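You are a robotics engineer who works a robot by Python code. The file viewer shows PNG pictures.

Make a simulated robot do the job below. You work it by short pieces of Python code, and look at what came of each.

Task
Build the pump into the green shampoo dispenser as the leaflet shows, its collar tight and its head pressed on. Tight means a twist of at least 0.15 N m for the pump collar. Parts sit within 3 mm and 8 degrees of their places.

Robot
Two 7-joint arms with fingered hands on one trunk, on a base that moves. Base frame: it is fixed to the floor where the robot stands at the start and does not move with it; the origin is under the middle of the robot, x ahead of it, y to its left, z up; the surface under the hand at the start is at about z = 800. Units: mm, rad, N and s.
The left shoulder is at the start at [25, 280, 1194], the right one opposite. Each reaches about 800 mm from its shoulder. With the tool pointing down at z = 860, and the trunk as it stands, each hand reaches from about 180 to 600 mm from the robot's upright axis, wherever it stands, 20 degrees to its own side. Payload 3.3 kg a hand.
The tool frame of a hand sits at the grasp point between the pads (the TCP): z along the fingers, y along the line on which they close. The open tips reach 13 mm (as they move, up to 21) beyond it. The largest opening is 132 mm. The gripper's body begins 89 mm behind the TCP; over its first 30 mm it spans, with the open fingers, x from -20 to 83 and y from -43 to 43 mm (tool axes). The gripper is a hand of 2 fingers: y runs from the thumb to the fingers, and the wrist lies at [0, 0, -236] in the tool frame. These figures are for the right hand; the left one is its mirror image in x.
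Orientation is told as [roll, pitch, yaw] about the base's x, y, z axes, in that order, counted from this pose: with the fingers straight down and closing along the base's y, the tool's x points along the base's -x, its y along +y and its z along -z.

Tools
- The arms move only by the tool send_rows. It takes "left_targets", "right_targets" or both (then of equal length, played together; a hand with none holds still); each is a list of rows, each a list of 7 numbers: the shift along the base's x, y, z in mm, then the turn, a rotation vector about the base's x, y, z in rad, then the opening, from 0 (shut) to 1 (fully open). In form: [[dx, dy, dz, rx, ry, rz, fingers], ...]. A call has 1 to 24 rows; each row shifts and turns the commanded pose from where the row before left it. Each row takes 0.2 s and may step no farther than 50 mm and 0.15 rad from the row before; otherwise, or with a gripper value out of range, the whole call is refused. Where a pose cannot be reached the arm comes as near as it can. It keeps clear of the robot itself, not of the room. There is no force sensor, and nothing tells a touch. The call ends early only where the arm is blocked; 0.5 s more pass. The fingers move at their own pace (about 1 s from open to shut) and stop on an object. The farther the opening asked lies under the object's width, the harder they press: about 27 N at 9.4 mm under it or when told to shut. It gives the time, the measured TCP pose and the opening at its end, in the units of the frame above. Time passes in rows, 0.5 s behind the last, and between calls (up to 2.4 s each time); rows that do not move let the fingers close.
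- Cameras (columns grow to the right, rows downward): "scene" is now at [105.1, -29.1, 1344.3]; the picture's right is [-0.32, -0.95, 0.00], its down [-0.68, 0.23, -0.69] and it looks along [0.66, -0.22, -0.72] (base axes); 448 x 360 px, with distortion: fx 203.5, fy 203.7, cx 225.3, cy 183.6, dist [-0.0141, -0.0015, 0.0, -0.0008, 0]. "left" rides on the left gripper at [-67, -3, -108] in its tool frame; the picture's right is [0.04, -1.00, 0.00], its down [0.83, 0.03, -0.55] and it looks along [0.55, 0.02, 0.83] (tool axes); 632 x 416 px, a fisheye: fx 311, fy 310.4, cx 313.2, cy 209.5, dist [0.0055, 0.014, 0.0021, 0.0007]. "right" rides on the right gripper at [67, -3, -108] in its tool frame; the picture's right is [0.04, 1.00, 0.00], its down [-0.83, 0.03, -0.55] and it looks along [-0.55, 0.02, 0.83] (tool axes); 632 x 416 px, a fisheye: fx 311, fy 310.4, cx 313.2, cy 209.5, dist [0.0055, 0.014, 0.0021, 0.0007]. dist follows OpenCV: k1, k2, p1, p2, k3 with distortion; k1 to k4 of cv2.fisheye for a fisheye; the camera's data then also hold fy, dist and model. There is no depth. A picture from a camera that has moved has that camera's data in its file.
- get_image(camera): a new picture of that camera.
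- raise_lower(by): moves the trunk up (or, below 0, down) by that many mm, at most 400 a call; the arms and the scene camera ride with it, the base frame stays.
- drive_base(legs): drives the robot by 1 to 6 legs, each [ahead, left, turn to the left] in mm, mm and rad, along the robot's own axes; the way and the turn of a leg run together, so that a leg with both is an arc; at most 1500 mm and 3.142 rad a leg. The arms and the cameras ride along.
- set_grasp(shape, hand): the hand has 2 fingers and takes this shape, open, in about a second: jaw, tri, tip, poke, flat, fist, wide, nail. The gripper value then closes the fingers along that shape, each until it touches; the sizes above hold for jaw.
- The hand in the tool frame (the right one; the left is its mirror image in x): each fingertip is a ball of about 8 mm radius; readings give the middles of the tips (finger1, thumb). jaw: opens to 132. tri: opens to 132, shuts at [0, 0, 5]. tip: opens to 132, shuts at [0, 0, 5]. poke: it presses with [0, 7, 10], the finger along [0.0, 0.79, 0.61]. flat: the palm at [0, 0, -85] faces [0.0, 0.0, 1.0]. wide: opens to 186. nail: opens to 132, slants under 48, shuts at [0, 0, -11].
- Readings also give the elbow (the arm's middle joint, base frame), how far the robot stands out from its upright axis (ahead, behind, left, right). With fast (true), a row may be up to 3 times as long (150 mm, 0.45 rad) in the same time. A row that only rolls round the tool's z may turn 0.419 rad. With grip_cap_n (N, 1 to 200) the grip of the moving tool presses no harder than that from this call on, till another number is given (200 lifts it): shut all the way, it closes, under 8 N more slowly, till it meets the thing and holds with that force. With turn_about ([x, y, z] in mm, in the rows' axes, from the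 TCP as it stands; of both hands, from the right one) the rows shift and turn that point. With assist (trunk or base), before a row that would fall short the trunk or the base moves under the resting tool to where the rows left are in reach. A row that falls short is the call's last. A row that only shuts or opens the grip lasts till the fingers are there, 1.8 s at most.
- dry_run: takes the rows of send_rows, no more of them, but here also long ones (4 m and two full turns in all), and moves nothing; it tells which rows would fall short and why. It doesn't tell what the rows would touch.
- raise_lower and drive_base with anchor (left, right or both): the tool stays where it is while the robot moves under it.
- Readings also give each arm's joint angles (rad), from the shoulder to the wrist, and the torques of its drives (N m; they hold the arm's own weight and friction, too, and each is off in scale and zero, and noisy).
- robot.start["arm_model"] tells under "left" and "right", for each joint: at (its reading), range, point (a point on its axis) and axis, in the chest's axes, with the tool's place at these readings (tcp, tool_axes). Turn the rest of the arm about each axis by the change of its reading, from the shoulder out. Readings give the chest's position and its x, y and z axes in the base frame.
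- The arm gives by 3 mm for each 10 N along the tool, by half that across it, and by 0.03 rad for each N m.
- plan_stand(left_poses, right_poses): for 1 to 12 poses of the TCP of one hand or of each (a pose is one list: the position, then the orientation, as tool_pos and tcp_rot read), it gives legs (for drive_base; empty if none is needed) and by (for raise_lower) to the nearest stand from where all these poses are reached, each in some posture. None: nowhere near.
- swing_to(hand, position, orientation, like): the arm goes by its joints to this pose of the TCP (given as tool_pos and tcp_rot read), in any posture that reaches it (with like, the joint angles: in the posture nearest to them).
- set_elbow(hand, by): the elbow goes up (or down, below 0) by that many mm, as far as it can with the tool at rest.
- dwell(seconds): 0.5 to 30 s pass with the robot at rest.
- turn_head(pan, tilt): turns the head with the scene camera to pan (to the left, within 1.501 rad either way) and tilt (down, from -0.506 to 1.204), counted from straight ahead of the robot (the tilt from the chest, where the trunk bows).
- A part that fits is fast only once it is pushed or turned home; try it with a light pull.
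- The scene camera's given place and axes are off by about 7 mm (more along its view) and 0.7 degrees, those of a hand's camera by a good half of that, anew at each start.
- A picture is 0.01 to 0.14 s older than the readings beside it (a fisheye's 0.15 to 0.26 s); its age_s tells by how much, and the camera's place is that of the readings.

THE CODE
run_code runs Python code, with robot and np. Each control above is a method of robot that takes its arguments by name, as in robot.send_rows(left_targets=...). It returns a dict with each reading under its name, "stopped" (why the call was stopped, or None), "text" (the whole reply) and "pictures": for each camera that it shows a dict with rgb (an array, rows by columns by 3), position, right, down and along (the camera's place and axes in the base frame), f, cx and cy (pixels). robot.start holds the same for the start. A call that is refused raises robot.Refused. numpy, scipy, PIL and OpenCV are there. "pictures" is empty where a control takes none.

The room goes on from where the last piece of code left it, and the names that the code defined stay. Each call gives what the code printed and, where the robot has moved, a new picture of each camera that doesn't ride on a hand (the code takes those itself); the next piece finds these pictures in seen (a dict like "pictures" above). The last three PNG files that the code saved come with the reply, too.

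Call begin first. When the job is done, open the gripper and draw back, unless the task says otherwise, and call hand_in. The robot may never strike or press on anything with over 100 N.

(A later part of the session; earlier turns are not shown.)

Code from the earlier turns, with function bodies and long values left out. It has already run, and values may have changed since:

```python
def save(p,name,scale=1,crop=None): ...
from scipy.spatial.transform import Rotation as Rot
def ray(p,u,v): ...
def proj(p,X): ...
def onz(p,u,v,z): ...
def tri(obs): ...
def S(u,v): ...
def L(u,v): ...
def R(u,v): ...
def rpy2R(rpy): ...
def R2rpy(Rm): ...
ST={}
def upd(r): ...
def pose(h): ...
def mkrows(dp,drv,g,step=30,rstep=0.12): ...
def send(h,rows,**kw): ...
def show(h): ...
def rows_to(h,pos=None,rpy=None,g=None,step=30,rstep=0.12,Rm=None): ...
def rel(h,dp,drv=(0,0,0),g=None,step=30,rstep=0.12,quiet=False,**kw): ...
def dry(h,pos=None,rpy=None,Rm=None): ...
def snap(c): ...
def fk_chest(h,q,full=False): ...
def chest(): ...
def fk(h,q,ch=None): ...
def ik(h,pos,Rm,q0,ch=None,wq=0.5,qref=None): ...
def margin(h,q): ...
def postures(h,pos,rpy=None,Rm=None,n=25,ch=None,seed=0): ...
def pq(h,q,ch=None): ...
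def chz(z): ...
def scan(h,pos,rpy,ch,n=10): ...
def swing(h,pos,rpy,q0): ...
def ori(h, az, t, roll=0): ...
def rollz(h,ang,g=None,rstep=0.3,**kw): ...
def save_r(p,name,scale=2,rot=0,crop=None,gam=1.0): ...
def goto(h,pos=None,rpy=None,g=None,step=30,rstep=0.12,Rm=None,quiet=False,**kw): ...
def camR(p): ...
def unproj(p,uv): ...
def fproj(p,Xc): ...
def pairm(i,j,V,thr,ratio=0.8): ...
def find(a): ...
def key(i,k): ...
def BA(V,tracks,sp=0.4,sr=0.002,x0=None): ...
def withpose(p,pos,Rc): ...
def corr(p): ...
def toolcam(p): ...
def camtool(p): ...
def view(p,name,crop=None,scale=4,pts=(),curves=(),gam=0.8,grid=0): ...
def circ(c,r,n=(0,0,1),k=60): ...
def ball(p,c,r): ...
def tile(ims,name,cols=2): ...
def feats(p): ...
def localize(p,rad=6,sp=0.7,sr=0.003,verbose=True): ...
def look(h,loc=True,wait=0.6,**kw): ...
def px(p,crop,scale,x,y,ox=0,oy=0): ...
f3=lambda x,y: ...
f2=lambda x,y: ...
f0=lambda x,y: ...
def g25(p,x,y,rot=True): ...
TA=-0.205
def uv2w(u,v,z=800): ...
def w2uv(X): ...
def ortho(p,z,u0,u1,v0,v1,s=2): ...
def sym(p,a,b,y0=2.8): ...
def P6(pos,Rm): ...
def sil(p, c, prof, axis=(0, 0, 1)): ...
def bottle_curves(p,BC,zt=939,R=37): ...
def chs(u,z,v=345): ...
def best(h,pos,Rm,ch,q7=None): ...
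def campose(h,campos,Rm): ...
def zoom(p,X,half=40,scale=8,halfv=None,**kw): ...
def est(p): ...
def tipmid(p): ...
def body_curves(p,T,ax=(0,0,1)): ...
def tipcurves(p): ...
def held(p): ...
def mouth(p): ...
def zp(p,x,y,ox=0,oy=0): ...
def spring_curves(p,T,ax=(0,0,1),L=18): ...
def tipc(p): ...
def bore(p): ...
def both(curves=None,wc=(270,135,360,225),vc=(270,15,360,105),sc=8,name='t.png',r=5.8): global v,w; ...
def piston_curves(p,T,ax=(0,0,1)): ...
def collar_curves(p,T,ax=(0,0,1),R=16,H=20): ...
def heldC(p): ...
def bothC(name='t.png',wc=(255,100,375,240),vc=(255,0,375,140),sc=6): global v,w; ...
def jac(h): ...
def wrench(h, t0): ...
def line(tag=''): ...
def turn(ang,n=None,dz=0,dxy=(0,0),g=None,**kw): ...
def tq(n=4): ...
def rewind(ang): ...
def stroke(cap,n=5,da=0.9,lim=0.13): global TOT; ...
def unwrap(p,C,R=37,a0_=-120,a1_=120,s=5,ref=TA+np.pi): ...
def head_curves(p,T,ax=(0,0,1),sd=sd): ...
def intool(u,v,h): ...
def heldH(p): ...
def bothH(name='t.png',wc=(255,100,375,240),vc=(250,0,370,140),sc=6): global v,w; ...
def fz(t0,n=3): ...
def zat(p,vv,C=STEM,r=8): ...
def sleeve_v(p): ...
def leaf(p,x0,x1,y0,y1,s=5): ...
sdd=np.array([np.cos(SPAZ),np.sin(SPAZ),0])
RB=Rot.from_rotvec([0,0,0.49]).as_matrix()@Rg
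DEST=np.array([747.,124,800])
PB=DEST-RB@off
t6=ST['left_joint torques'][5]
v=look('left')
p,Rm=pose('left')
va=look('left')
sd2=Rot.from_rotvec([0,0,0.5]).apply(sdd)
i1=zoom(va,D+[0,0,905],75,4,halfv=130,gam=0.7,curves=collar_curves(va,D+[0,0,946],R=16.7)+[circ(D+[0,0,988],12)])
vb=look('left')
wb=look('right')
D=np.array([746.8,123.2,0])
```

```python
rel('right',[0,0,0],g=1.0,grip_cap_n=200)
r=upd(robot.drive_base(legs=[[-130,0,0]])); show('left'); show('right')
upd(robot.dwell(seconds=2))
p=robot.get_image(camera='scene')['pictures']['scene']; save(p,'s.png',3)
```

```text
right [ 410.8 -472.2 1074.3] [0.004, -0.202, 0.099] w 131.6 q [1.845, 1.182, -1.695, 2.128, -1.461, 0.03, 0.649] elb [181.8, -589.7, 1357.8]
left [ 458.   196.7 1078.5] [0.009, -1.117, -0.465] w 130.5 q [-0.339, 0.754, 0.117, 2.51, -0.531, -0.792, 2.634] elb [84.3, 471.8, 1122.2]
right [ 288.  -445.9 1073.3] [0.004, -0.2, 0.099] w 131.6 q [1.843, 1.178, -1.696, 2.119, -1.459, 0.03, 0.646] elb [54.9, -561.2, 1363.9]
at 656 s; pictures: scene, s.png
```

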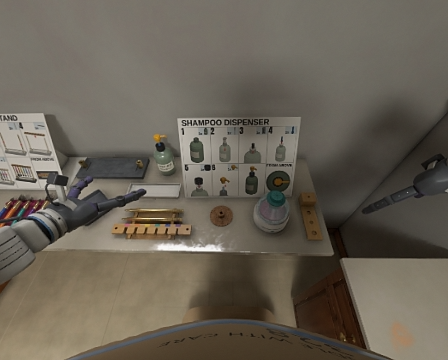

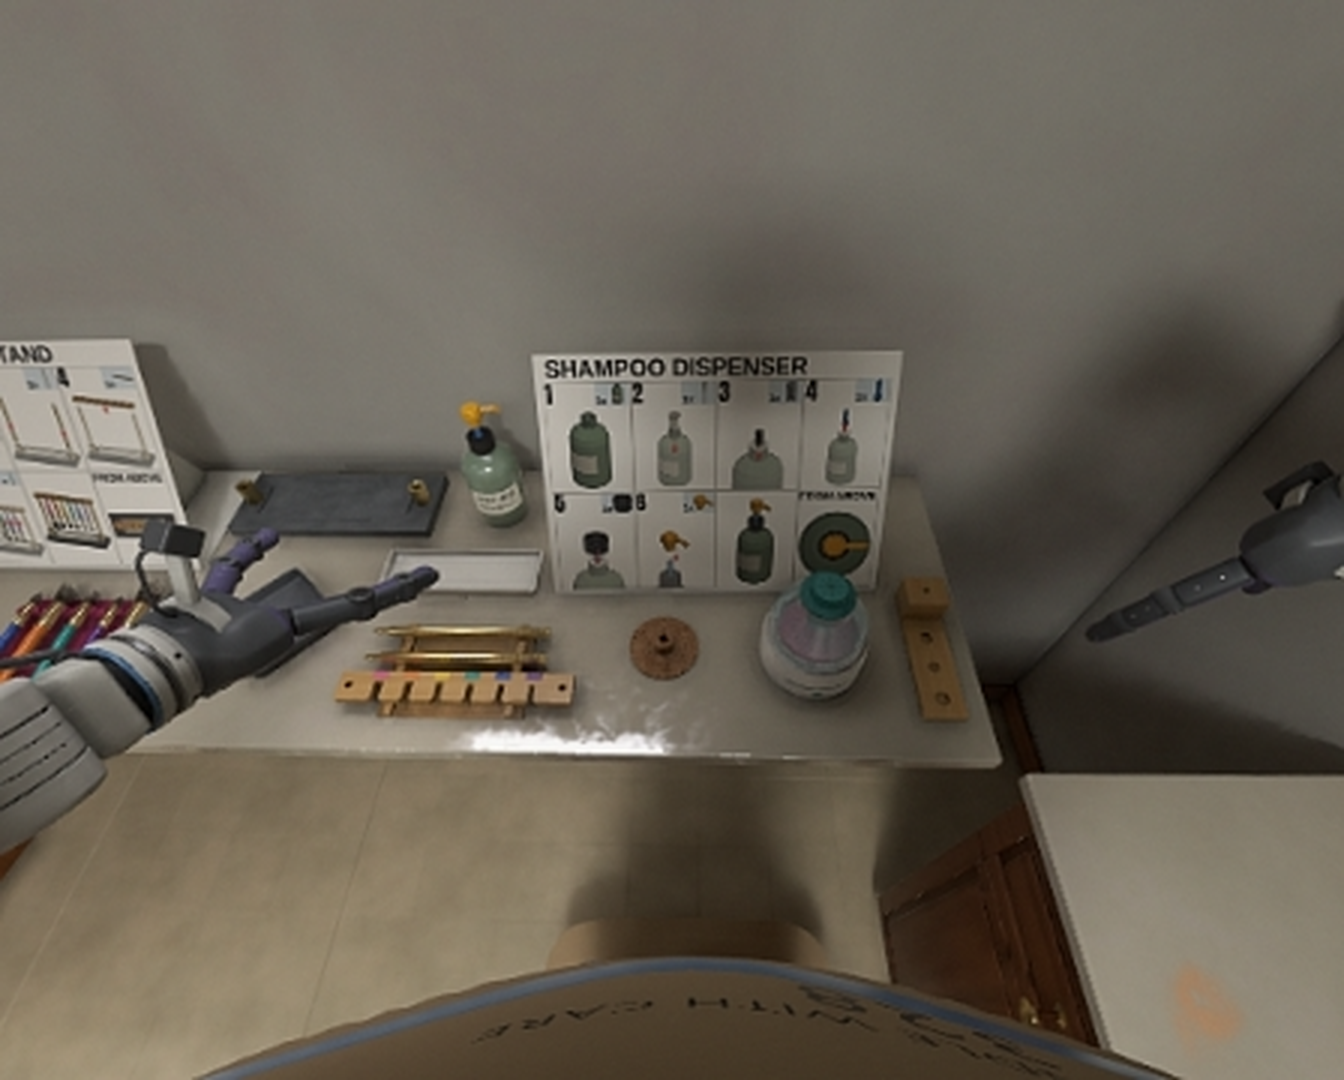

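Request:
hand_in()

```text
Handed in.
```

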